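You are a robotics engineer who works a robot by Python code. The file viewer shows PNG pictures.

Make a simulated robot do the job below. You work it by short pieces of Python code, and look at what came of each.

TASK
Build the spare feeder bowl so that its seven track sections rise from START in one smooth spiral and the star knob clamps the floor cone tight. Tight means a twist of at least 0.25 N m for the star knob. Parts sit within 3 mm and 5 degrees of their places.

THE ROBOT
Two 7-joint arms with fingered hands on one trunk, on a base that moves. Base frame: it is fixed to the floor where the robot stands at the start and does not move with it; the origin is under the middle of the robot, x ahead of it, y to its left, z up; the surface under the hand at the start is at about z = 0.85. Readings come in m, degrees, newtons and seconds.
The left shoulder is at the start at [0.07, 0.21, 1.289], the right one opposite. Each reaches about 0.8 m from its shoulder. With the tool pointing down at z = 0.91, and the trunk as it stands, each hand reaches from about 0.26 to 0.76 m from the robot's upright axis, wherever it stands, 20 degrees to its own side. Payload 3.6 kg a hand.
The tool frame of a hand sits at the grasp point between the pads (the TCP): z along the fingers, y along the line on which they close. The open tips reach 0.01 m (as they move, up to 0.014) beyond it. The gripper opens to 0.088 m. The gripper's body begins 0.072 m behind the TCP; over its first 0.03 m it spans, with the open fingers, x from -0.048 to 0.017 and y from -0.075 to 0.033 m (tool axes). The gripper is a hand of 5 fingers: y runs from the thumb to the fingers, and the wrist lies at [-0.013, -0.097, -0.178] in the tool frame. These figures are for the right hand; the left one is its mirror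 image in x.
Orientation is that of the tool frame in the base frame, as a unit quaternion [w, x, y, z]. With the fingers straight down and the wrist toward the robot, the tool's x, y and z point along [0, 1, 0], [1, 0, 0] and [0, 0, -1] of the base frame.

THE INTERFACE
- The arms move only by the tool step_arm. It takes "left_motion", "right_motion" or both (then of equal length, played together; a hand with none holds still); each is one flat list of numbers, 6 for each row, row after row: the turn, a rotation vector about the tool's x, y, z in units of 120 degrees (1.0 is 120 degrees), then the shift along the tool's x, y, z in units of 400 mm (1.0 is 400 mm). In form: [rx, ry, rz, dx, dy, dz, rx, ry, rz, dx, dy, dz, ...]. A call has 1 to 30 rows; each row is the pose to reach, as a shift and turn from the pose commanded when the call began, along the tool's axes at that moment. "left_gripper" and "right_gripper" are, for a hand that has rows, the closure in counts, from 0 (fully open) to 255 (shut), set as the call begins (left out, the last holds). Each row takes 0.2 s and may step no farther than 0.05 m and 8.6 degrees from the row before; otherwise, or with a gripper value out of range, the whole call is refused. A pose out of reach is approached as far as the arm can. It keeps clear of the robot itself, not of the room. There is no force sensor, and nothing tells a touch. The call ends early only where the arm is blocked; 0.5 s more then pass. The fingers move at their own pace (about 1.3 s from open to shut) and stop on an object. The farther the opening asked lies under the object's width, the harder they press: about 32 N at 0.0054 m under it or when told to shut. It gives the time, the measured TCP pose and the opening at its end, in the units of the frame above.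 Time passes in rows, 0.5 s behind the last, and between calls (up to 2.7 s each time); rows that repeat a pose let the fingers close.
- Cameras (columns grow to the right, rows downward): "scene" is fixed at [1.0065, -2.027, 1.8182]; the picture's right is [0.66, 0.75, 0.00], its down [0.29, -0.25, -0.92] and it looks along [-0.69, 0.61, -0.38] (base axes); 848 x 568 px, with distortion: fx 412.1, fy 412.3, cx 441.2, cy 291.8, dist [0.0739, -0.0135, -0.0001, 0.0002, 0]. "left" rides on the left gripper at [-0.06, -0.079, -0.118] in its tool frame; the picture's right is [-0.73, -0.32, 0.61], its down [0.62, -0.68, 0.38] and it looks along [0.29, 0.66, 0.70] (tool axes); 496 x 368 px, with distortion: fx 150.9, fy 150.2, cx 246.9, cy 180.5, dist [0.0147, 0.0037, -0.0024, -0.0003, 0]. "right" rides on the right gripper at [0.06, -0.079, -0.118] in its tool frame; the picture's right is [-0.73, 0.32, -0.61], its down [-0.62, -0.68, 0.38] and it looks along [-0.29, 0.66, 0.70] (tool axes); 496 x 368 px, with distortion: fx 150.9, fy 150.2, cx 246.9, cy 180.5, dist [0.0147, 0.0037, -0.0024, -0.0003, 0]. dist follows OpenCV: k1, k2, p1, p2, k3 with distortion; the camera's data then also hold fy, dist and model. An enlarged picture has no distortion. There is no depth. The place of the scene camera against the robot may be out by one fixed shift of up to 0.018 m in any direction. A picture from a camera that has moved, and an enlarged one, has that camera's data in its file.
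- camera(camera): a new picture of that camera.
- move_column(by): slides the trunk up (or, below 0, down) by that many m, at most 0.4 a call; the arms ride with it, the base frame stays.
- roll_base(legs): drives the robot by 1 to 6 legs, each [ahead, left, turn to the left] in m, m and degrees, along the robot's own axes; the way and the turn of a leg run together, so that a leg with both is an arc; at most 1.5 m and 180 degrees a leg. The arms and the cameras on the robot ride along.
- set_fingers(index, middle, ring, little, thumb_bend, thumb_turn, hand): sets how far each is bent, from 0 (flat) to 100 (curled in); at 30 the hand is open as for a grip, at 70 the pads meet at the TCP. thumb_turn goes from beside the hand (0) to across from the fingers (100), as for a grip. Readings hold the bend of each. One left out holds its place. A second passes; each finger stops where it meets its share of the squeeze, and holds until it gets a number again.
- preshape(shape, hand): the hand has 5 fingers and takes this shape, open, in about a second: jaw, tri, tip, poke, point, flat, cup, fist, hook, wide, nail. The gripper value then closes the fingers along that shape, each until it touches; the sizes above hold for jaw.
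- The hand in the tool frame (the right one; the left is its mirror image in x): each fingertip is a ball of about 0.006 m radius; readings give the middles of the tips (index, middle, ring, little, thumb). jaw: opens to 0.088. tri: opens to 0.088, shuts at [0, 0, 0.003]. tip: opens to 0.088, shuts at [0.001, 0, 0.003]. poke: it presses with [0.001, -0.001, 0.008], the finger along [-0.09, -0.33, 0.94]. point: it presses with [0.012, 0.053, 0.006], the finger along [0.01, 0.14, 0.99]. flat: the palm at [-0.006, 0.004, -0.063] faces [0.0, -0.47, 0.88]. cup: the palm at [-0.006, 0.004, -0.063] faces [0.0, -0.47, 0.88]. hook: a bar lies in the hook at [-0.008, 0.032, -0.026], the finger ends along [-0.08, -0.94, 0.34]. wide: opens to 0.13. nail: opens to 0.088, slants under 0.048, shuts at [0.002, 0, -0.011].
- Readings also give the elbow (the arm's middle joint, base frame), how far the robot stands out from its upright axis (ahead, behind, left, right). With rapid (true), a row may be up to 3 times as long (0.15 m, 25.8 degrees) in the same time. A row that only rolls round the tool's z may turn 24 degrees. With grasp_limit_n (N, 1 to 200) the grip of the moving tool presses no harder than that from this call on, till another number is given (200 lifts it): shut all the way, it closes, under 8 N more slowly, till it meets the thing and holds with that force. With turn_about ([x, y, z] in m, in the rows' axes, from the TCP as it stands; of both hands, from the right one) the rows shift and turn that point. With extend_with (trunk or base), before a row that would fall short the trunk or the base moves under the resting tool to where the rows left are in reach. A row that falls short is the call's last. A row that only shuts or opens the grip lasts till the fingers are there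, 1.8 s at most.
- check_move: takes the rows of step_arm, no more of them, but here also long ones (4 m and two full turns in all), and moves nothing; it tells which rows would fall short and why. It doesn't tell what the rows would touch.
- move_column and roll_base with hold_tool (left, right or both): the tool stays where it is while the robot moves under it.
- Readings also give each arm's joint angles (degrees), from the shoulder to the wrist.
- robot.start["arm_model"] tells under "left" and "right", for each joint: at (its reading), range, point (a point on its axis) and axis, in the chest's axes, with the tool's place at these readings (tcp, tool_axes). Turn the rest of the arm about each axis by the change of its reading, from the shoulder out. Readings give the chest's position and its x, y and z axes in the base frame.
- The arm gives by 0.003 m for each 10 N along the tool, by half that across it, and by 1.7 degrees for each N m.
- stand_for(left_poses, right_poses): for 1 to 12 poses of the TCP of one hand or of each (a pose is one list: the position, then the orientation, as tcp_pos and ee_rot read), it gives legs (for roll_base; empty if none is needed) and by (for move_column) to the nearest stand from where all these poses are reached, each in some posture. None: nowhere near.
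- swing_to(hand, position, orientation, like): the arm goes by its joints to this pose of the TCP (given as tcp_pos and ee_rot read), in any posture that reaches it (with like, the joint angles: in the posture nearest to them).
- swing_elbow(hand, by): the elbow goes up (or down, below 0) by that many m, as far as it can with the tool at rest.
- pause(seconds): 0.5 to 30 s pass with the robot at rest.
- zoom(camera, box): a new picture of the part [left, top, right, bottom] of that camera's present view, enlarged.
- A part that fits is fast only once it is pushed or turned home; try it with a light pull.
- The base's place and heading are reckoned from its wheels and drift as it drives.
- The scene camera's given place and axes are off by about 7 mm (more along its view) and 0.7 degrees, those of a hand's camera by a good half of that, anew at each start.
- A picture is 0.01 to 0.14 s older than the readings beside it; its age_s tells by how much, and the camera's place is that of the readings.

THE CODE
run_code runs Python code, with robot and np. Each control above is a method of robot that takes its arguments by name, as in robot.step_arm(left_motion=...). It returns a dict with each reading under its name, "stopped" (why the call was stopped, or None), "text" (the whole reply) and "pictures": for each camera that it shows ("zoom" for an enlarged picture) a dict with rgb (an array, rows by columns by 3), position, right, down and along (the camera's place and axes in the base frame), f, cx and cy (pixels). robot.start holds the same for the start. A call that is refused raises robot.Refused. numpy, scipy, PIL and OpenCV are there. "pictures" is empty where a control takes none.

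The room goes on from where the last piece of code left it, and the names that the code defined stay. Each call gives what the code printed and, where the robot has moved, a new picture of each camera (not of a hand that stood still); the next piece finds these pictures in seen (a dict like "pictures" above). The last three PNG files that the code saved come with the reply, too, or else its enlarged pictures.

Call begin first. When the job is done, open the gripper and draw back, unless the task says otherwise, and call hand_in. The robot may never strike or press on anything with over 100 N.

Request:
begin()

```text
The code runs in /workdir/runs/start0.
clock: 0.0
left_tcp_pos: [0.3203, 0.4702, 1.1392]
left_ee_rot: [0.001, 0.707, 0.708, -0.001]
left_grip_width: 0.0878
left_shape: jaw
left_bend: [30.0, 30.0, 30.0, 30.0, 30.0, 97.0]
left_fingertips: [[-0.0056, 0.0493, 0.0016], [0.0089, 0.0501, 0.0025], [0.0229, 0.0503, 0.0007], [0.0367, 0.0477, -0.0171], [0.0005, -0.051, 0.0009]]
left_joint angles: [51.3, 129.1, -64.7, 128.7, 102.3, -33.8, 4.0]
left_elbow: [-0.0568, 0.4611, 1.4049]
right_tcp_pos: [0.4633, 0.0114, 1.2435]
right_ee_rot: [0.0, 0.707, 0.708, -0.002]
right_grip_width: 0.0875
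right_shape: jaw
right_bend: [30.0, 30.0, 30.0, 30.0, 30.0, 97.0]
right_fingertips: [[0.0055, 0.0494, 0.0018], [-0.009, 0.0501, 0.0021], [-0.0222, 0.0506, 0.0], [-0.0361, 0.0477, -0.0159], [0.0002, -0.0499, 0.0007]]
right_joint angles: [123.8, 20.5, -100.0, 111.7, 83.0, -80.8, 92.0]
right_elbow: [0.3214, -0.2904, 1.4506]
trunk travel left (down, up): [-0.825, 0.115]
robot x, y, heading: [-0.0038, 0.0005, -0.1]
stands out: [0.528, 0.267, 0.547, 0.348]
chest position: [0.0016, 0.0023, 1.2885]
chest axes: [[1.0, 0.0, -0.0016], [0.0, 1.0, -0.0014], [0.0016, 0.0014, 1.0]]
at 0 s; pictures: scene, right, left
```

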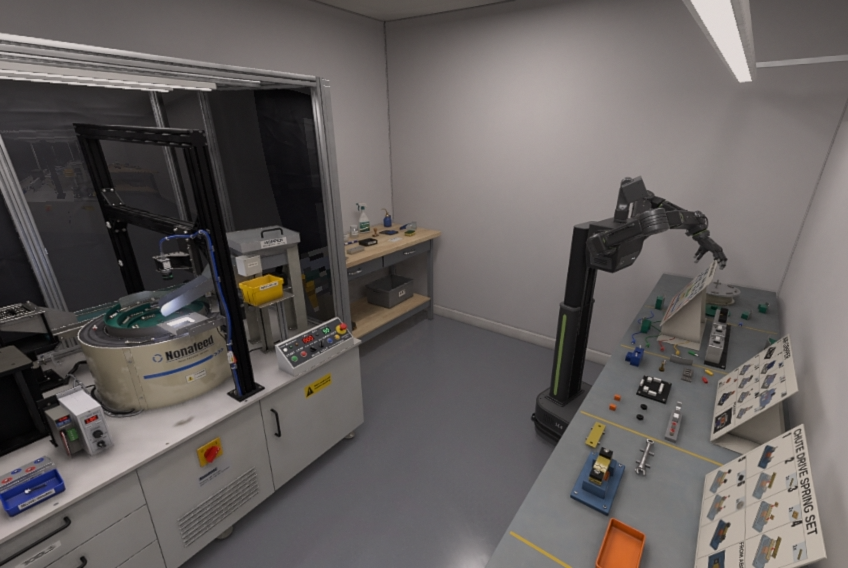

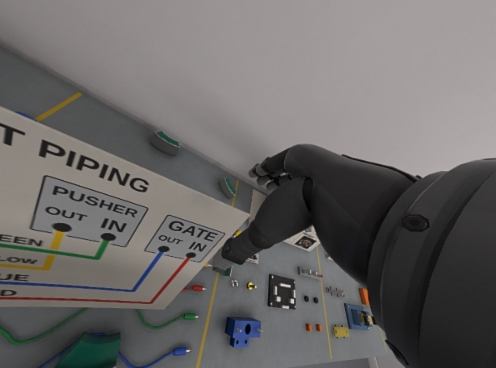

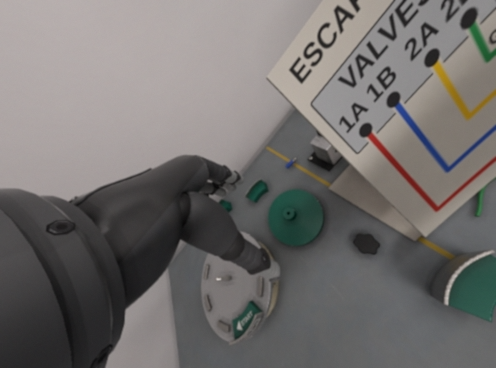

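```python
import json
print(robot.start.keys())
print(json.dumps(robot.start['arm_model'], default=lambda o: np.array(o).tolist()))
for k,v in robot.start['pictures'].items():
    print(k,{a:b for a,b in v.items() if a!='rgb'})
r=robot.zoom(camera='scene',box=[610,230,800,400])
r=robot.zoom(camera='left',box=[170,150,400,350])
```

```text
dict_keys(['stopped', 'text', 'clock', 'left_tcp_pos', 'left_ee_rot', 'left_grip_width', 'left_shape', 'left_bend', 'left_fingertips', 'left_joint angles', 'left_elbow', 'right_tcp_pos', 'right_ee_rot', 'right_grip_width', 'right_shape', 'right_bend', 'right_fingertips', 'right_joint angles', 'right_elbow', 'trunk travel left (down, up)', 'robot x, y, heading', 'stands out', 'chest position', 'chest axes', 'pictures', 'arm_model'])
{"left": {"at": [51.28, 129.15, -64.73, 128.66, 102.28, -33.8, 4.03], "range": [[-66.0, 170.0], [-23.0, 147.0], [-147.0, 147.0], [2.0, 144.0], [-164.0, 164.0], [-81.0, 81.0], [-172.0, 172.0]], "point": [[0.068, 0.1405, 0.0005], [0.068, 0.2084, 0.0005], [0.0226, 0.2798, 0.0369], [-0.0596, 0.4628, 0.1188], [0.032, 0.4872, 0.0953], [0.2189, 0.4797, 0.0304], [0.2521, 0.4798, -0.0134]], "axis": [[0.0, -1.0, -0.0014], [0.6243, -0.0011, 0.7812], [0.4932, -0.775, -0.3952], [-0.3059, 0.2708, -0.9127], [-0.944, 0.0383, 0.3277], [-0.0558, -0.9975, -0.0443], [-0.6035, -0.0016, 0.7973]], "slides": [false, false, false, false, false, false, false], "tcp": [0.3162, 0.4674, -0.1472], "tool_axes": [[-0.0002, 1.0, 0.0019], [1.0, 0.0002, 0.0021], [0.0021, 0.0019, -1.0]]}, "right": {"at": [123.81, 20.51, -99.97, 111.68, 83.04, -80.81, 92.01], "range": [[-66.0, 170.0], [-23.0, 147.0], [-147.0, 147.0], [2.0, 144.0], [-164.0, 164.0], [-81.0, 81.0], [-172.0, 172.0]], "point": [[0.068, -0.1442, 0.0], [0.068, -0.2121, -0.0001], [0.1395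, -0.2444, 0.048], [0.3176, -0.293, 0.1615], [0.3492, -0.2006, 0.1625], [0.3628, -0.0052, 0.1336], [0.3959, -0.0051, 0.0897]], "axis": [[0.0, -1.0, -0.0014], [0.5577, 0.0012, -0.83], [0.7774, -0.3511, 0.5219], [-0.4989, 0.1609, 0.8516], [0.0687, 0.9869, -0.1463], [0.7971, 0.0339, 0.6029], [0.6032, 0.0016, -0.7976]], "slides": [false, false, false, false, false, false, false], "tcp": [0.46, 0.0078, -0.0441], "tool_axes": [[-0.0001, 1.0, 0.0019], [1.0, 0.0001, 0.0017], [0.0017, 0.0019, -1.0]]}}
scene {'position': array([ 1.0065, -2.027 ,  1.8182]), 'right': array([0.6617, 0.7498, 0.    ]), 'down': array([ 0.2857, -0.2521, -0.9246]), 'along': array([-0.6932,  0.6118, -0.381 ]), 'f': 412.1, 'cx': 441.2, 'cy': 291.8, 'fy': 412.3, 'dist': array([ 0.0739, -0.0135, -0.0001,  0.0002,  0.    ]), 'model': 'radial', 'age_s': 0.094}
right {'position': array([0.3838, 0.0708, 1.3609]), 'right': array([ 0.3237, -0.7258,  0.607 ]), 'down': array([-0.6813, -0.6239, -0.3828]), 'along': array([ 0.6566, -0.2896, -0.6964]), 'f': 150.9, 'cx': 246.9, 'cy': 180.5, 'fy': 150.2, 'dist': array([ 0.0147,  0.0037, -0.0024, -0.0003,  0.    ]), 'model': 'radial', 'age_s': 0.02}
left {'position': array([0.2399, 0.4119, 1.2587]), 'right': array([-0.3228, -0.7264, -0.6067]), 'down': array([-0.6822,  0.6229, -0.3828]), 'along': array([ 0.656 ,  0.2903, -0.6968]), 'f': 150.9, 'cx': 246.9, 'cy': 180.5, 'fy': 150.2, 'dist': array([ 0.0147,  0.0037, -0.0024, -0.0003,  0.    ]), 'model': 'radial', 'age_s': 0.026}
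at 0 s; pictures: 002_zoom.png, 003_zoom.png
```

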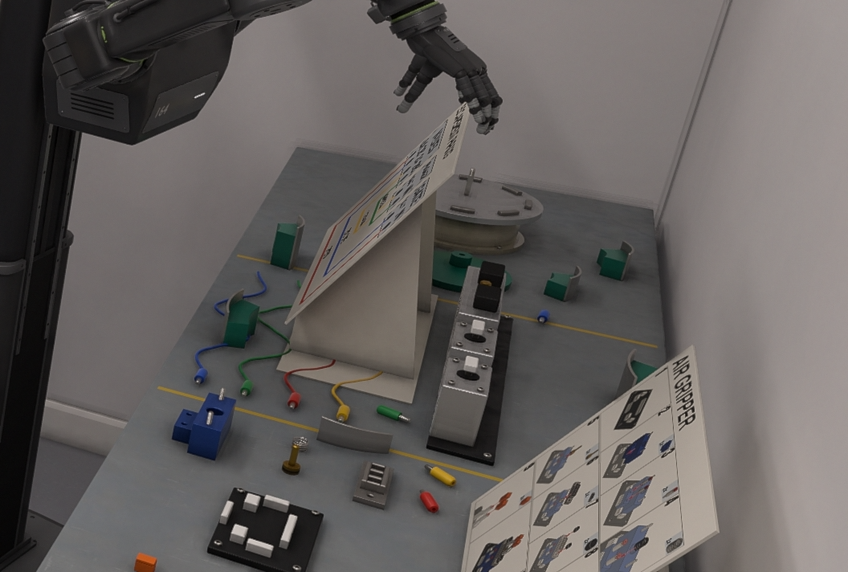

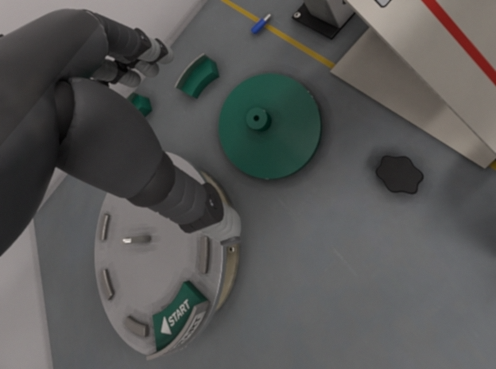

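```python
import cv2, pickle, os
from PIL import Image
from scipy.spatial.transform import Rotation as Rot
np.set_printoptions(precision=4, suppress=True, linewidth=160)
def q2R(q): return Rot.from_quat([q[1],q[2],q[3],q[0]]).as_matrix()
def R2q(R):
    q=Rot.from_matrix(R).as_quat(); return [float(q[3]),float(q[0]),float(q[1]),float(q[2])]
def ray(p,u,v):
    if 'dist' in p and p['dist'] is not None and np.any(p['dist']):
        K=np.array([[p['f'],0,p['cx']],[0,p.get('fy',p['f']),p['cy']],[0,0,1]])
        x,y=cv2.undistortPoints(np.array([[[u,v]]],float),K,np.array(p['dist'],float))[0,0]
    else:
        x=(u-p['cx'])/p['f']; y=(v-p['cy'])/p.get('fy',p['f'])
    d=np.array(p['along'])+x*np.array(p['right'])+y*np.array(p['down'])
    return np.array(p['position'],float), d/np.linalg.norm(d)
def onz(p,u,v,z):
    o,d=ray(p,u,v); return o+d*(z-o[2])/d[2]
def proj(p,P):
    P=np.atleast_2d(P)-np.array(p['position'])
    c=np.stack([P@np.array(p['right']),P@np.array(p['down']),P@np.array(p['along'])],1)
    K=np.array([[p['f'],0,p['cx']],[0,p.get('fy',p['f']),p['cy']],[0,0,1]])
    d=np.array(p['dist'],float) if p.get('dist') is not None else np.zeros(5)
    return cv2.projectPoints(c.reshape(-1,1,3),np.zeros(3),np.zeros(3),K,d)[0].reshape(-1,2)
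def tri(obs):
    A=np.zeros((3,3));b=np.zeros(3);rs=[]
    for p,u,v in obs:
        o,d=ray(p,u,v);M=np.eye(3)-np.outer(d,d);A+=M;b+=M@o;rs.append((o,M))
    X=np.linalg.solve(A,b)
    return X,[float(np.linalg.norm(M@(X-o))) for o,M in rs]
def zoom(cam,box):
    return robot.zoom(camera=cam,box=[int(b) for b in box])['pictures']['zoom']
z1=zoom('scene',[620,260,780,380])
print({a:b for a,b in z1.items() if a!='rgb'}, z1['rgb'].shape)
z2=zoom('right',[0,90,300,368])
z3=zoom('left',[330,180,496,368])
print({a:b for a,b in z2.items() if a!='rgb'}, z2['rgb'].shape)
L=robot.start['pictures']['left'];Rr=robot.start['pictures']['right']
for n,(u,v) in dict(cone=(297,218),knob=(367,243),secA=(258,190),secB=(226,206),stud=(228,278),secC=(470,285)).items():
    print(n,onz(L,u,v,0.86))
for n,(u,v) in dict(s1=(166,143),s2=(228,186),s3=(90,355),s4=(222,268)).items():
    print(n,onz(Rr,u,v,0.87))
```

```text
{'position': array([ 1.0065, -2.027 ,  1.8182]), 'right': array([0.6617, 0.7498, 0.    ]), 'down': array([ 0.2857, -0.2521, -0.9246]), 'along': array([-0.6932,  0.6118, -0.381 ]), 'f': 1993.9, 'cx': -788.6, 'cy': 151.7, 'age_s': 0.094} (572, 848, 3)
{'position': array([0.3838, 0.0708, 1.3609]), 'right': array([ 0.3237, -0.7258,  0.607 ]), 'down': array([-0.6813, -0.6239, -0.3828]), 'along': array([ 0.6566, -0.2896, -0.6964]), 'f': 203.2, 'cx': 337.9, 'cy': 120.9, 'age_s': 0.02} (369, 496, 3)
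cone [0.3918 0.4941 0.86  ]
knob [0.2758 0.4047 0.86  ]
secA [0.5466 0.5558 0.86  ]
secB [0.5839 0.7041 0.86  ]
stud [0.3566 0.7717 0.86  ]
secC [0.1842 0.3423 0.86  ]
s1 [0.7302 0.204  0.87  ]
s2 [ 0.7528 -0.0675  0.87  ]
s3 [ 0.263  -0.0045  0.87  ]
s4 [ 0.4836 -0.1861  0.87  ]
at 0 s; pictures: 004_zoom.png, 005_zoom.png, 006_zoom.png
```

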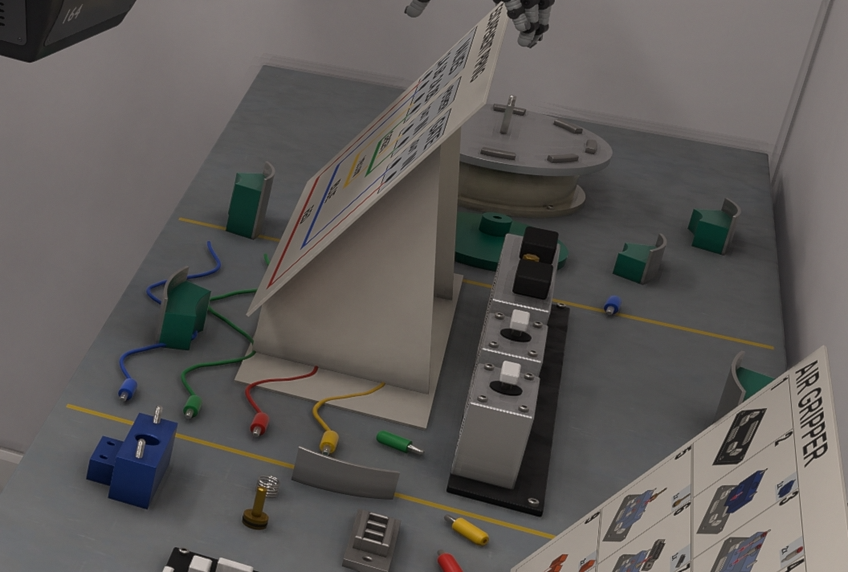

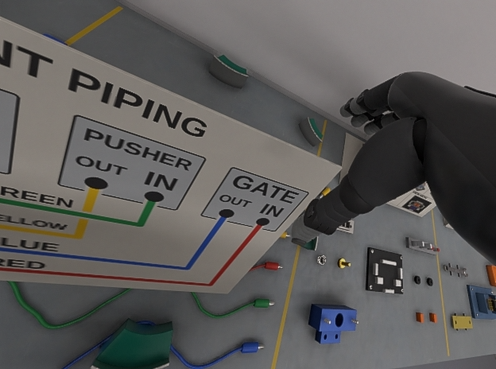

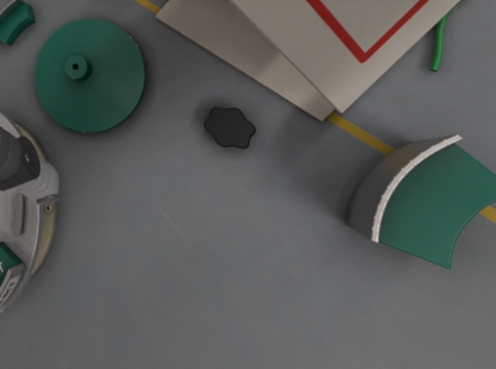

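```python
ST={'r':robot.start}
def upd(r):
    if 'left_tcp_pos' in r: ST['r']=r
    if r.get('stopped'): print('STOPPED:',r['stopped'])
    return r
def pose(h):
    r=ST['r']; return np.array(r[h+'_tcp_pos'],float), q2R(r[h+'_ee_rot'])
R0=np.array([[0,1,0],[1,0,0],[0,0,-1.]]).T
def Rz(a): return Rot.from_euler('z',a,degrees=True).as_matrix()
def Rx(a): return Rot.from_euler('x',a,degrees=True).as_matrix()
def Ry(a): return Rot.from_euler('y',a,degrees=True).as_matrix()
def down(yaw): return Rz(yaw)@R0
CMD={h:pose(h) for h in ('left','right')}
def mkrows(p0,Ra,wps,step=0.03,astep=6):
    rows=[];pp,Rp=p0,Ra
    for p,R in wps:
        p=np.array(p,float)
        rv=Rot.from_matrix(Rp.T@R).as_rotvec()
        n=max(1,int(np.ceil(max(np.linalg.norm(p-pp)/step,np.degrees(np.linalg.norm(rv))/astep)-1e-6)))
        for i in range(1,n+1):
            rows.append((pp+(p-pp)*i/n,Rp@Rot.from_rotvec(rv*i/n).as_matrix()))
        pp,Rp=p,R
    return rows
def flat(p0,Ra,rows):
    out=[]
    for p,R in rows:
        out+=list(np.degrees(Rot.from_matrix(Ra.T@R).as_rotvec())/120)+list(Ra.T@(p-p0)/0.4)
    return [float(x) for x in out]
def path(h,wps,step=0.03,astep=6,grip=None,hold=0,quiet=False,**kw):
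    p0,Ra=CMD[h]
    rows=mkrows(p0,Ra,wps,step,astep); rows+= [rows[-1]]*hold
    while rows:
        ch,rows=rows[:30],rows[30:]
        p0,Ra=CMD[h]
        a={h+'_motion':flat(p0,Ra,ch)}
        if grip is not None: a[h+'_gripper']=int(grip)
        a.update(kw)
        r=upd(robot.step_arm(**a))
        CMD[h]=ch[-1]
        p,R=pose(h)
        e=p-ch[-1][0]; ea=np.degrees(Rot.from_matrix(R@ch[-1][1].T).as_rotvec())
        if r['stopped'] or np.linalg.norm(e)>0.012:
            print('!! short',e,ea,r['text'][:600]); CMD[h]=(p,R); raise RuntimeError('move short')
    if not quiet: print(h,'at',p,'err mm',np.round(e*1000,1),'deg',np.round(ea,2),'w',r[h+'_grip_width'])
    return r
def go(h,p=None,R=None,d=None,**kw):
    p0,Ra=CMD[h]
    p=p0 if p is None else np.array(p,float)
    if d is not None: p=p+np.array(d,float)
    return path(h,[(p,Ra if R is None else R)],**kw)
def chk(h,wps):
    p0,Ra=CMD[h]
    r=robot.check_move(**{h+'_motion':flat(p0,Ra,[(np.array(p,float),R) for p,R in wps])})
    return r['text']
S=robot.start['pictures']['scene']
for uv in [(662,274),(779,291),(490,560),(560,445)]: print(uv,onz(S,*uv,0.85))
print(tri([(z1,511,97),(L,219,279)]))
print(chk('left',[([0.45,0.75,1.15],down(0))]))
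print(chk('left',[([0.50,0.72,1.12],down(0))]))
```

```text
(662, 274) [-0.0063  0.8514  0.85  ]
(779, 291) [0.5656 1.0425 0.85  ]
(490, 560) [ 0.5692 -1.4872  0.85  ]
(560, 445) [ 0.4671 -1.0413  0.85  ]
(array([0.3393, 0.7275, 0.937 ]), [0.004684396420279818, 0.004684396420279761])
left hand would fall short: row 1 (row 1: the arm is stretched; short by 0.018 m and 0.0 degrees; no clear posture reaches the last pose from here; it does with the base 0.071 m ahead and 0.071 to the left; it does with the tool turned by [30.0, 0.0, 0.0] degrees about the base axes; with extend_with the robot looks for a place from which the rows are in reach)
left fingertips at the last pose, as now bent (base frame): [[0.498, 0.744, 1.15], [0.499, 0.758, 1.149], [0.499, 0.772, 1.152], [0.497, 0.785, 1.168], [0.399, 0.749, 1.151]]
left hand would fall short: row 1 (row 1: the arm is stretched; short by 0.016 m and 0.0 degrees; no clear posture reaches the last pose from here; it does with the base 0.071 m ahead and 0.071 to the left; it does with the tool turned by [30.0, 0.0, 0.0] degrees about the base axes; with extend_with the robot looks for a place from which the rows are in reach)
left fingertips at the last pose, as now bent (base frame): [[0.548, 0.714, 1.12], [0.549, 0.728, 1.119], [0.549, 0.742, 1.122], [0.547, 0.755, 1.138], [0.449, 0.719, 1.121]]
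at 0 s; pictures: scene
```

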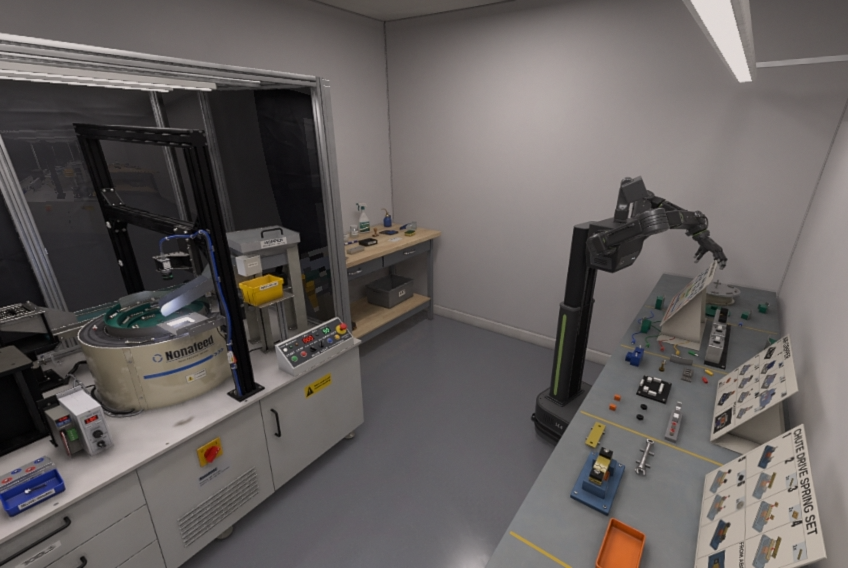

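```python
print(chk('left',[([0.38,0.76,1.10],down(15))]))
r=go('left',[0.38,0.76,1.10],down(15))
print(r['text'])
PICS={}
def snap(name,cam):
    PICS[name]=robot.camera(camera=cam)['pictures'][cam]; return PICS[name]
def zs(name,cam,box):
    PICS[name]=zoom(cam,box); return PICS[name]
def zat(name,cam,P,half=60):
    p=robot.camera(camera=cam)['pictures'][cam]
    u,v=proj(p,P)[0]; H,W=p['rgb'].shape[:2]
    hw=half; hh=half*H/W
    u=min(max(u,hw),W-hw); v=min(max(v,hh),H-hh)
    return zs(name,cam,[round(u-hw),round(v-hh),round(u+hw),round(v+hh)])
z=zat('b0','left',[0.34,0.73,0.91],90)
```

```text
every row is in reach
left fingertips at the last pose, as now bent (base frame): [[0.427, 0.767, 1.1], [0.425, 0.781, 1.099], [0.421, 0.794, 1.102], [0.416, 0.806, 1.118], [0.33, 0.746, 1.101]]
left at [0.3808 0.76   1.1014] err mm [0.8 0.  1.4] deg [ 0.16  0.02 -0.05] w 0.0878
clock: 3.5
left_tcp_pos: [0.3808, 0.76, 1.1014]
left_ee_rot: [-0.001, 0.609, 0.793, 0.001]
left_grip_width: 0.0878
left_shape: jaw
left_bend: [30.0, 30.0, 30.0, 30.0, 30.0, 97.0]
left_fingertips: [[-0.0056, 0.0493, 0.0016], [0.0089, 0.0501, 0.0025], [0.0229, 0.0503, 0.0007], [0.0367, 0.0477, -0.0171], [0.0005, -0.051, 0.0009]]
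left_joint angles: [59.1, 90.8, -62.1, 45.6, 113.5, -56.6, -36.9]
left_elbow: [0.0982, 0.5182, 1.2889]
right_tcp_pos: [0.4631, 0.0112, 1.2438]
right_ee_rot: [0.0, 0.707, 0.708, -0.002]
right_grip_width: 0.0875
right_shape: jaw
right_bend: [30.0, 30.0, 30.0, 30.0, 30.0, 97.0]
right_fingertips: [[0.0055, 0.0494, 0.0018], [-0.009, 0.0501, 0.0021], [-0.0222, 0.0506, 0.0], [-0.0361, 0.0477, -0.0159], [0.0002, -0.0499, 0.0007]]
right_joint angles: [123.9, 20.7, -99.9, 111.9, 83.1, -80.9, 92.0]
right_elbow: [0.3198, -0.2928, 1.4508]
left joints allow a turn about the tool's z of: [10.0, -80.0]
trunk travel left (down, up): [-0.825, 0.115]
robot x, y, heading: [-0.0038, 0.0005, -0.1]
stands out: [0.528, 0.267, 0.815, 0.348]
chest position: [0.002, 0.002, 1.2887]
chest axes: [[1.0, 0.0, -0.0018], [0.0, 1.0, -0.002], [0.0018, 0.002, 1.0]]
at 4 s; pictures: scene, left, 013_zoom.png
```

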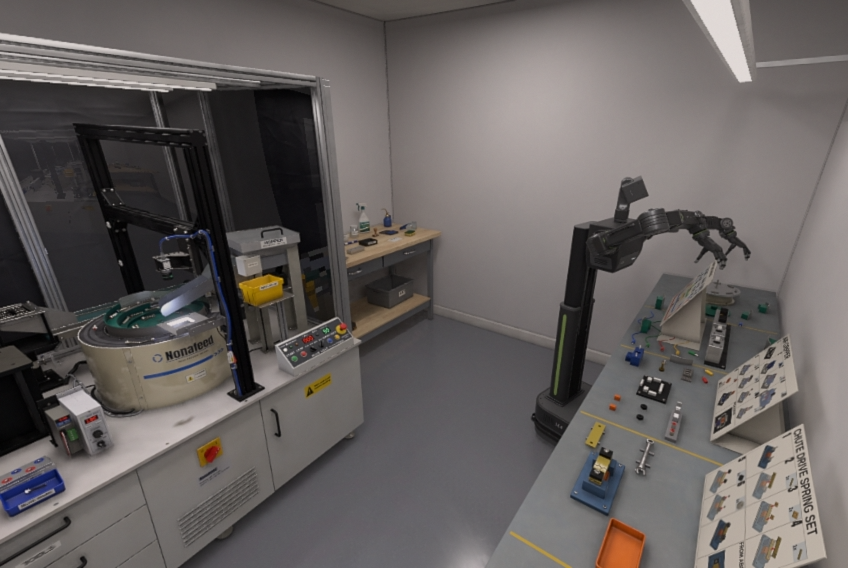

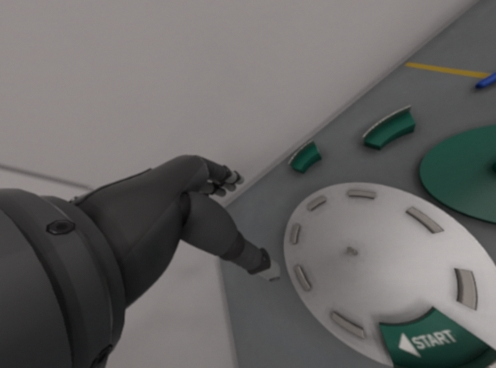

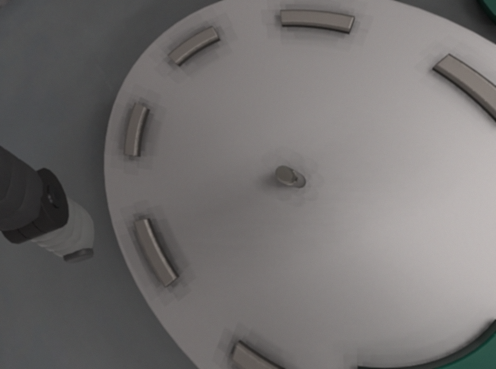

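```python
import time
def ortho(ps,c,half,z,res=0.0003,hy=None,grid=None):
    # top view: image up = +x, image left = +y
    if not isinstance(ps,list): ps=[ps]
    hy=hy or half
    nx=int(2*half/res); ny=int(2*hy/res)
    X=c[0]+half-(np.arange(nx)+.5)*res; Y=c[1]+hy-(np.arange(ny)+.5)*res
    XX,YY=np.meshgrid(X,Y,indexing='ij')
    P=np.stack([XX,YY,np.full_like(XX,z)],-1).reshape(-1,3)
    out=np.zeros((nx,ny,3),np.uint8)
    for p in ps:
        Q=P-p['position']; a=Q@p['along']; x=Q@p['right']/a; y=Q@p['down']/a
        if p.get('dist') is not None:
            k1,k2,p1,p2,k3=p['dist']; r2=x*x+y*y; f=1+k1*r2+k2*r2*r2
            x,y=x*f+2*p1*x*y+p2*(r2+2*x*x), y*f+p1*(r2+2*y*y)+2*p2*x*y
        u=(x*p['f']+p['cx']).reshape(nx,ny).astype(np.float32); v=(y*p.get('fy',p['f'])+p['cy']).reshape(nx,ny).astype(np.float32)
        H,W=p['rgb'].shape[:2]
        m=(a.reshape(nx,ny)>0)&(u>=0)&(u<=W-1)&(v>=0)&(v<=H-1)
        im=cv2.remap(np.ascontiguousarray(p['rgb']),u,v,cv2.INTER_CUBIC)
        out[m]=im[m]
    if grid:
        for gx in np.arange(np.ceil((c[0]-half)/grid)*grid,c[0]+half,grid):
            i=int((c[0]+half-gx)/res); cv2.line(out,(0,i),(12,i),(255,255,0),1); cv2.putText(out,'%.2f'%gx,(14,i+4),0,0.4,(255,255,0),1)
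            for gy in np.arange(np.ceil((c[1]-hy)/grid)*grid,c[1]+hy,grid):
                j=int((c[1]+hy-gy)/res); cv2.drawMarker(out,(j,i),(255,255,0),cv2.MARKER_CROSS,5,1)
        for gy in np.arange(np.ceil((c[1]-hy)/grid)*grid,c[1]+hy,grid):
            j=int((c[1]+hy-gy)/res); cv2.putText(out,'%.2f'%gy,(j-14,12),0,0.4,(255,255,0),1)
    return out
def save(im,name='a.png',gain=1.0):
    if isinstance(im,dict): im=im['rgb']
    Image.fromarray(np.clip(im.astype(float)*gain,0,255).astype(np.uint8)).save(name)
def hires(name,cam,box=None,k=3):
    # mosaic of enlarged tiles -> one undistorted pinhole picture
    W,H=(848,568) if cam=='scene' else (496,368)
    if box is None: box=[0,0,W,H]
    box=[max(0,box[0]),max(0,box[1]),min(W,box[2]),min(H,box[3])]
    tw,th=W/k,H/k
    nx=max(1,int(np.ceil((box[2]-box[0])/(tw*0.94)-0.06))); ny=max(1,int(np.ceil((box[3]-box[1])/(th*0.94)-0.06)))
    xs=np.linspace(box[0],box[2]-tw,nx) if nx>1 else [min(max(0,(box[0]+box[2]-tw)/2),W-tw)]
    ys=np.linspace(box[1],box[3]-th,ny) if ny>1 else [min(max(0,(box[1]+box[3]-th)/2),H-th)]
    T=[zoom(cam,[round(x),round(y),round(x+tw),round(y+th)]) for y in ys for x in xs]
    f=float(np.mean([t['f'] for t in T]))
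    x0=min(-t['cx']/t['f'] for t in T); x1=max((t['rgb'].shape[1]-1-t['cx'])/t['f'] for t in T)
    y0=min(-t['cy']/t['f'] for t in T); y1=max((t['rgb'].shape[0]-1-t['cy'])/t['f'] for t in T)
    w,h=int((x1-x0)*f),int((y1-y0)*f); cx,cy=-x0*f,-y0*f
    out=np.zeros((h,w,3),np.uint8); U,V=np.meshgrid(np.arange(w),np.arange(h))
    for t in T:
        u=((U-cx)/f*t['f']+t['cx']).astype(np.float32); v=((V-cy)/f*t['f']+t['cy']).astype(np.float32)
        m=(u>=0)&(v>=0)&(u<=t['rgb'].shape[1]-1)&(v<=t['rgb'].shape[0]-1)
        out[m]=cv2.remap(np.ascontiguousarray(t['rgb']),u,v,cv2.INTER_CUBIC,borderMode=cv2.BORDER_REPLICATE)[m]
    p={a:T[0][a] for a in ('position','right','down','along')}
    p.update(rgb=out,f=f,cx=cx,cy=cy,cam=cam)
    if cam!='scene': p['tool']=pose(cam)
    PICS[name]=p; return p
def boxof(cam,P,m=8):
    p=robot.camera(camera=cam)['pictures'][cam]
    uv=proj(p,np.array(P)); return [uv[:,0].min()-m,uv[:,1].min()-m,uv[:,0].max()+m,uv[:,1].max()+m]
def ring(c,r,z,n=16): 
    a=np.linspace(0,2*np.pi,n,endpoint=False); return np.stack([c[0]+r*np.cos(a),c[1]+r*np.sin(a),np.full(n,z)],1)
t=time.time()
p=hires('v1','left',[270,90,496,368],3); print(time.time()-t,p['rgb'].shape); save(p,'a.png')
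r=go('left',[0.30,0.70,1.06],down(15))
p=hires('v2','left',[220,90,496,368],3); save(p,'b.png')
```

```text
3.402310848236084 (830, 668, 3)
left at [0.2994 0.6988 1.0592] err mm [-0.6 -1.2 -0.8] deg [ 0.25 -0.05 -0.05] w 0.0874
at 5 s; pictures: scene, left, a.png, b.png
```

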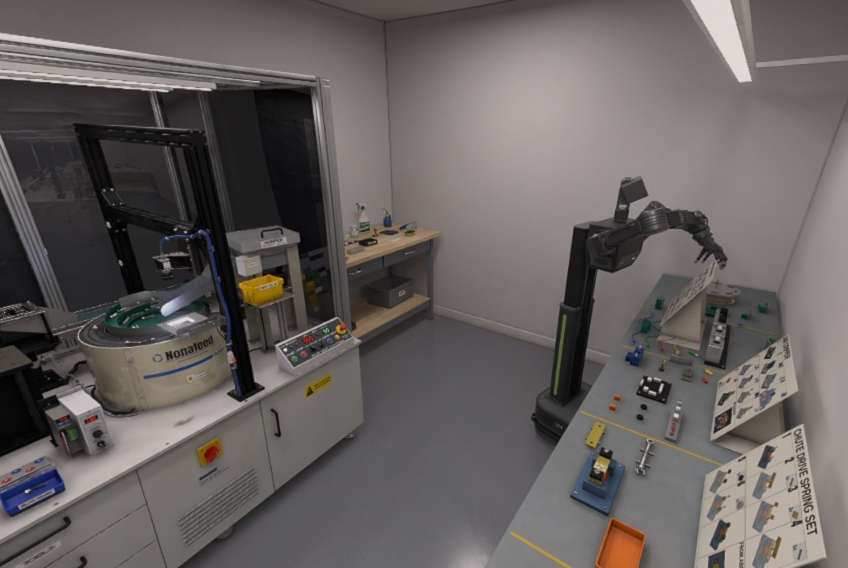

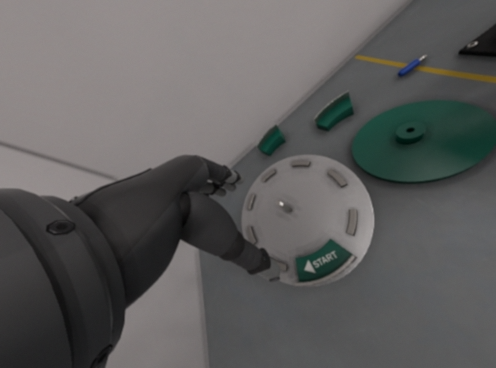

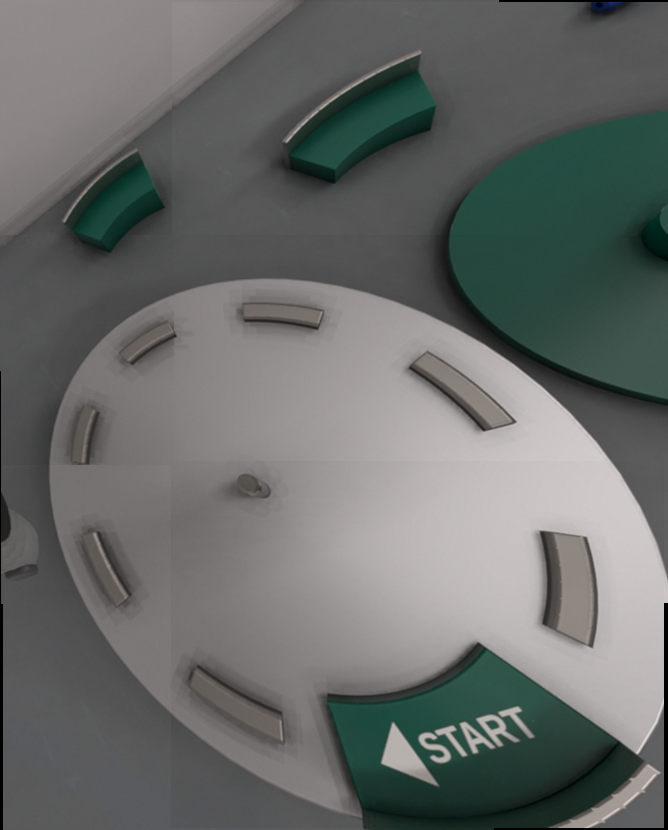

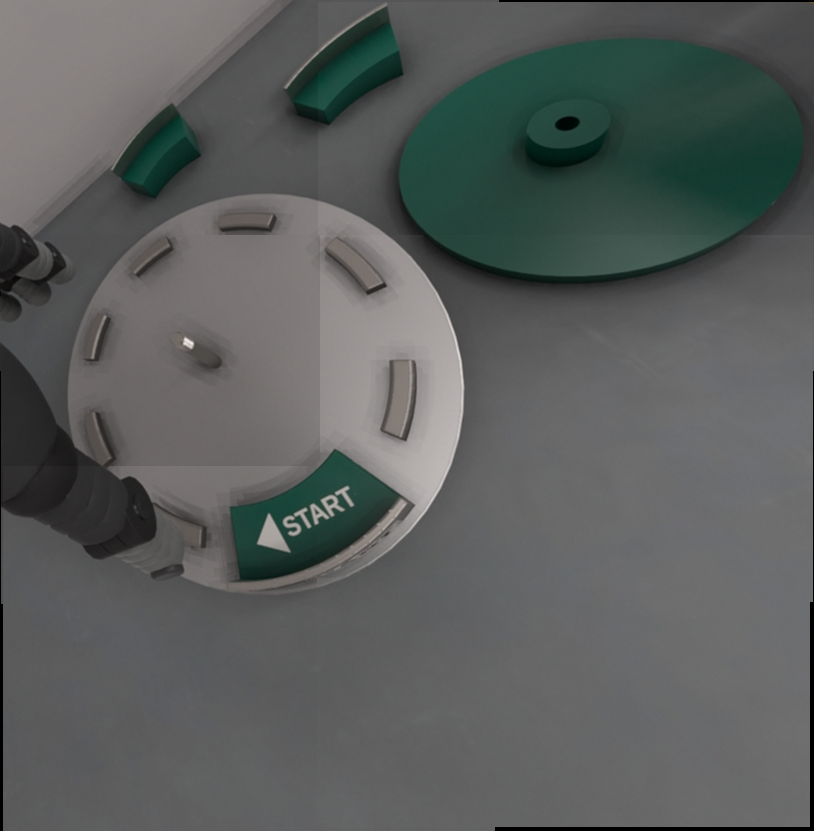

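```python
v1,v2=PICS['v1'],PICS['v2']
for n,a,b in [('stud top',(248,484),(187,341)),('stud base',(260,489),(211,360)),('start in L',(328,695),(231,507)),('start in R',(479,644),(337,451)),('arrow tip',(381,762),(257,545)),
  ('key7 c',(569,588),(399,399)),('key6 c',(466,389),(357,263)),('key5',(283,312),(247,219)),('key4',(147,340),(152,255)),('key3',(84,434),(96,336)),
  ('A bottom',(335,182),(329,124)),('A bottom2',(431,130),(403,74)),('A top',(336,169),(325,110)),('A top2',(436,106),(401,53)),('A wall1',(284,141),(286,89)),('A wall2',(420,52),(387,5)),
  ('B bottom',(110,251),(153,197)),('B bottom2',(164,207),(200,154)),('B wall1',(64,221),(113,168)),('B wall2',(137,150),(173,104))]:
    print(n,*tri([(v1,*a),(v2,*b)]))
save(ortho([v2],[0.34,0.70],0.13,0.905,0.0003,grid=0.02),'a.png',1.3)
save(ortho([v1],[0.34,0.70],0.13,0.905,0.0003,grid=0.02),'b.png',1.3)
```

```text
stud top [0.3382 0.7059 0.9594] [0.0007041743964695224, 0.0007041743964694205]
stud base [0.3368 0.7058 0.9276] [0.0005259760585901501, 0.0005259760585902263]
start in L [0.2611 0.7165 0.9302] [0.0012898098435648608, 0.0012898098435649326]
start in R [0.2746 0.661  0.9248] [0.00044779474166500404, 0.00044779474166490625]
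arrow tip [0.2432 0.7086 0.9324] [0.0007875529576972793, 0.0007875529576973197]
key7 c [0.2891 0.6277 0.9249] [7.36817523849631e-05, 7.368175238481011e-05]
key6 c [0.3588 0.6151 0.926 ] [0.00032668263384994493, 0.0003266826338500634]
key5 [0.4161 0.6571 0.926 ] [3.8866411847126895e-05, 3.886641184717864e-05]
key4 [0.4289 0.7279 0.9218] [3.9558691885027816e-05, 3.955869188488309e-05]
key3 [0.3843 0.7838 0.9262] [0.00017661483485613232, 0.00017661483485619545]
A bottom [0.5154 0.5821 0.8513] [0.00016453297126842582, 0.00016453297126848196]
A bottom2 [0.5215 0.5253 0.8523] [0.00018715545654187586, 0.0001871554565417269]
A top [0.5151 0.5814 0.8683] [7.706797988164146e-05, 7.706797988168884e-05]
A top2 [0.5263 0.5222 0.8687] [0.00034696310691919007, 0.0003469631069191072]
A wall1 [0.5468 0.5966 0.879 ] [0.00029249551335586507, 0.00029249551335568596]
A wall2 [0.5544 0.5161 0.8896] [7.932017653678967e-06, 7.93201765388547e-06]
B bottom [0.5384 0.7376 0.8581] [0.0005699797444462156, 0.0005699797444459865]
B bottom2 [0.5577 0.6833 0.8547] [0.0005525227944801402, 0.0005525227944798818]
B wall1 [0.5661 0.7572 0.892 ] [0.0005618412089362565, 0.0005618412089363478]
B wall2 [0.5946 0.6813 0.8931] [0.000406499698280547, 0.0004064996982807937]
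at 5 s; pictures: a.png, b.png
```

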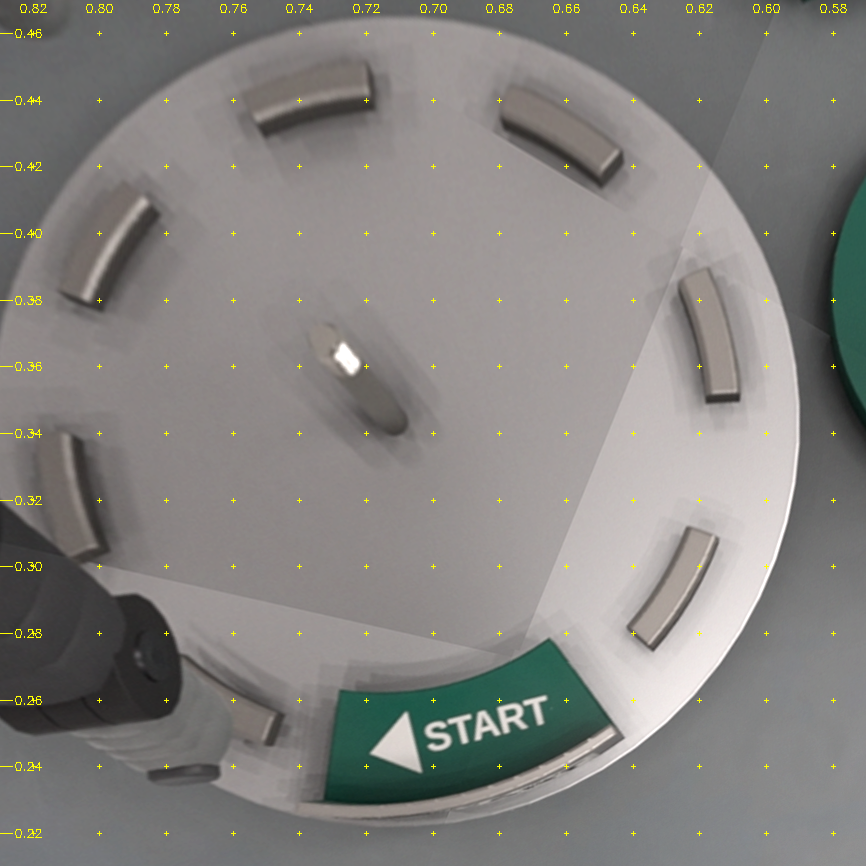

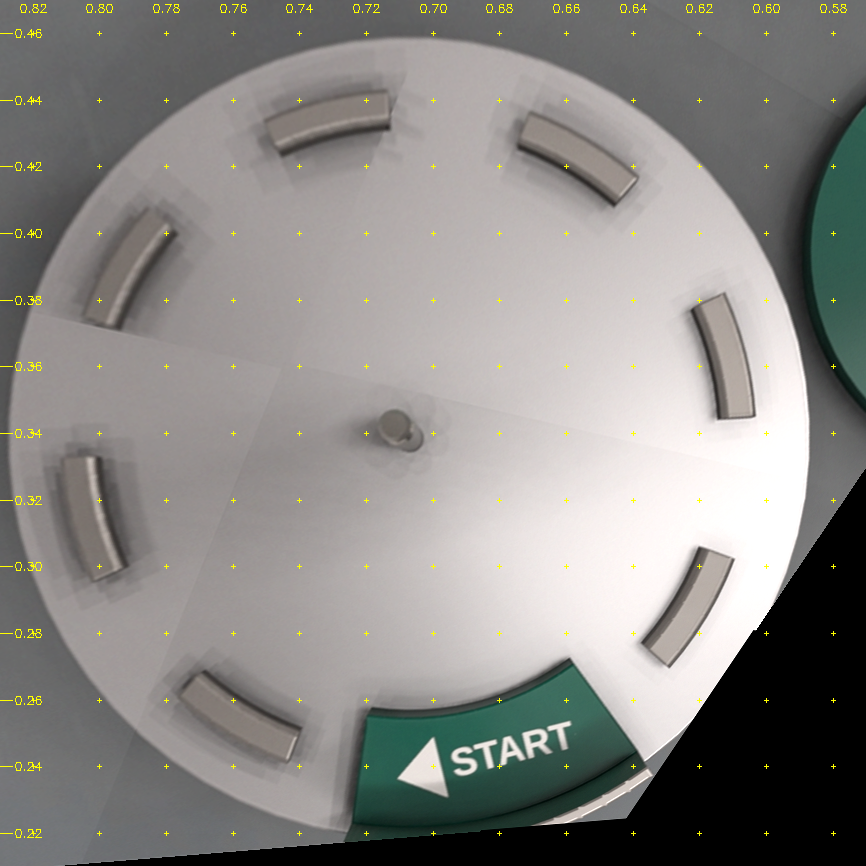

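```python
print('board TR',*tri([(z1,503,3),(Rr,250,218)]))
print('board BR',*tri([(z1,249,312),(Rr,163,309)]))
print('board BL',*tri([(z1,300,180),(L,434,236)]))
for z in (1.10,1.12,1.14): print('TL',onz(L,267,77,z))
for z in (0.91,0.93,0.95): print('BL',onz(L,434,236,z))
AM=robot.start['arm_model']
def chest():
    r=ST['r']; return np.array(r['chest position']), np.array(r['chest axes']).T
class Arm:
    def __init__(s,h):
        m=AM[h]; s.h=h; s.at=np.array(m['at']); s.rng=np.array(m['range']); s.pt=np.array(m['point']); s.ax=np.array(m['axis']); s.ax/=np.linalg.norm(s.ax,axis=1)[:,None]
        s.tcp=np.array(m['tcp']); U,_,Vt=np.linalg.svd(np.array(m['tool_axes']).T); s.R=U@Vt
    def fk(s,q,full=False):
        R=np.eye(3);t=np.zeros(3);pts=[];axs=[]
        for i in range(7):
            pts.append(R@s.pt[i]+t);axs.append(R@s.ax[i])
            Ri=cv2.Rodrigues(s.ax[i]*np.radians(q[i]-s.at[i]))[0]
            t=R@(s.pt[i]-Ri@s.pt[i])+t;R=R@Ri
        p=R@s.tcp+t;Rt=R@s.R
        return (p,Rt,np.array(pts),np.array(axs)) if full else (p,Rt)
    def ik(s,p,R,q0,it=80,m=3):
        q=np.array(q0,float)
        for k in range(it):
            pp,Rt,pts,axs=s.fk(q,True)
            e=np.r_[p-pp,0.2*cv2.Rodrigues(R@Rt.T)[0].ravel()]
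            if np.linalg.norm(e)<2e-4: break
            J=np.r_[np.cross(axs,pp-pts).T,0.2*axs.T]
            free=np.ones(7,bool)
            for _ in range(3):
                Jf=J*free; dq=np.degrees(Jf.T@np.linalg.solve(Jf@Jf.T+2e-4*np.eye(6),e))
                bad=((q<=s.rng[:,0]+m+1e-6)&(dq<0))|((q>=s.rng[:,1]-m-1e-6)&(dq>0))
                if not bad.any(): break
                free&=~bad
            mx=np.abs(dq).max()
            if mx>20: dq*=20/mx
            q=np.clip(q+dq,s.rng[:,0]+m,s.rng[:,1]-m)
        return q,float(np.linalg.norm(e))
ARM={h:Arm(h) for h in ('left','right')}
for h in ARM:
    c,Rc=chest(); p,R,pts,axs=ARM[h].fk(ST['r'][h+'_joint angles'],True); print(h,Rc@p+c,pose(h)[0]); print(pts@Rc.T+c, ST['r'][h+'_elbow'])
z=zs('sc_l','scene',[380,150,680,470])
```

```text
board TR [0.4731 0.0035 1.2443] [0.014055243764122321, 0.01405524376412191]
board BR [ 0.3539 -0.0685  0.9099] [0.002357694891210079, 0.0023576948912100797]
board BL [0.2455 0.3312 0.9048] [0.001114380711928304, 0.0011143807119283228]
TL [0.5711 0.3414 1.1   ]
TL [0.5293 0.3503 1.12  ]
TL [0.4876 0.3592 1.14  ]
BL [0.2444 0.332  0.91  ]
BL [0.2441 0.3366 0.93  ]
BL [0.2439 0.3412 0.95  ]
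left [0.2971 0.6964 1.0604] [0.2994 0.6988 1.0592]
[[ 0.0696  0.1423  1.2888]
 [ 0.0696  0.2102  1.2887]
 [ 0.0401  0.2949  1.3094]
 [-0.0053  0.5038  1.3451]
 [ 0.0517  0.5779  1.3166]
 [ 0.2     0.6829  1.238 ]
 [ 0.232   0.6917  1.1942]] [-0.009, 0.5035, 1.3459]
right [0.4616 0.0089 1.2437] [0.4634 0.0114 1.2436]
[[ 0.0696 -0.1424  1.2889]
 [ 0.0696 -0.2103  1.2889]
 [ 0.1411 -0.2426  1.3369]
 [ 0.3194 -0.2914  1.4502]
 [ 0.3511 -0.199   1.4509]
 [ 0.3649 -0.0037  1.4217]
 [ 0.3979 -0.0037  1.3777]] [0.317, -0.2886, 1.449]
at 5 s; pictures: 029_zoom.png
```

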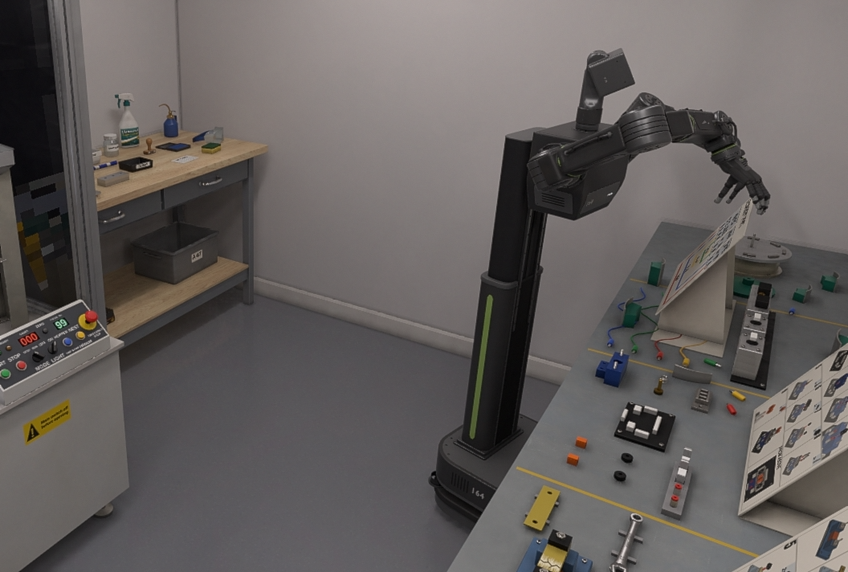

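```python
z=PICS['sc_l']
for uv in [(256,292),(430,345),(565,384)]: print('wall foot',onz(z,*uv,0.0))
for uv in [(432,497),(455,512),(440,440)]: print('base',onz(z,*uv,0.05), onz(z,*uv,0.2))
print(chk('right',[([0.50,0.0,1.29],down(0)),([0.70,-0.02,1.27],down(10))]))
```

```text
wall foot [-1.9186  0.4643  0.    ]
wall foot [-0.8868  0.7108  0.    ]
wall foot [-0.2666  0.8775  0.    ]
base [-0.171  -0.2275  0.05  ] [-0.0711 -0.3801  0.2   ]
base [-0.0738 -0.2297  0.05  ] [ 0.0178 -0.3821  0.2   ]
base [-0.3496  0.0593  0.05  ] [-0.2345 -0.1177  0.2   ]
every row is in reach
right fingertips at the last pose, as now bent (base frame): [[0.747, -0.008, 1.269], [0.75, -0.022, 1.268], [0.752, -0.036, 1.271], [0.753, -0.049, 1.287], [0.65, -0.03, 1.27]]
at 5 s; pictures: scene
```

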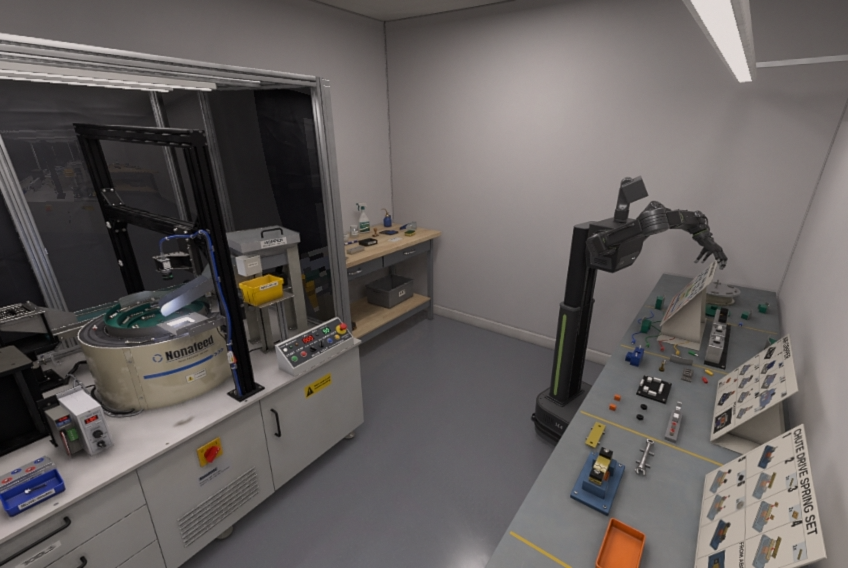

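```python
r=path('right',[([0.50,0.0,1.29],down(0)),([0.70,-0.02,1.27],down(10))])
p=hires('r1','right',[0,100,300,368],3); save(p,'a.png',1.2)
save(ortho(p,[0.6,0.05],0.35,0.86,0.0008,hy=0.45,grid=0.1),'b.png',1.3)
```

```text
right at [ 0.6993 -0.0206  1.2694] err mm [-0.7 -0.6 -0.6] deg [ 0.26 -0.22 -0.34] w 0.0878
at 8 s; pictures: scene, right, a.png, b.png
```

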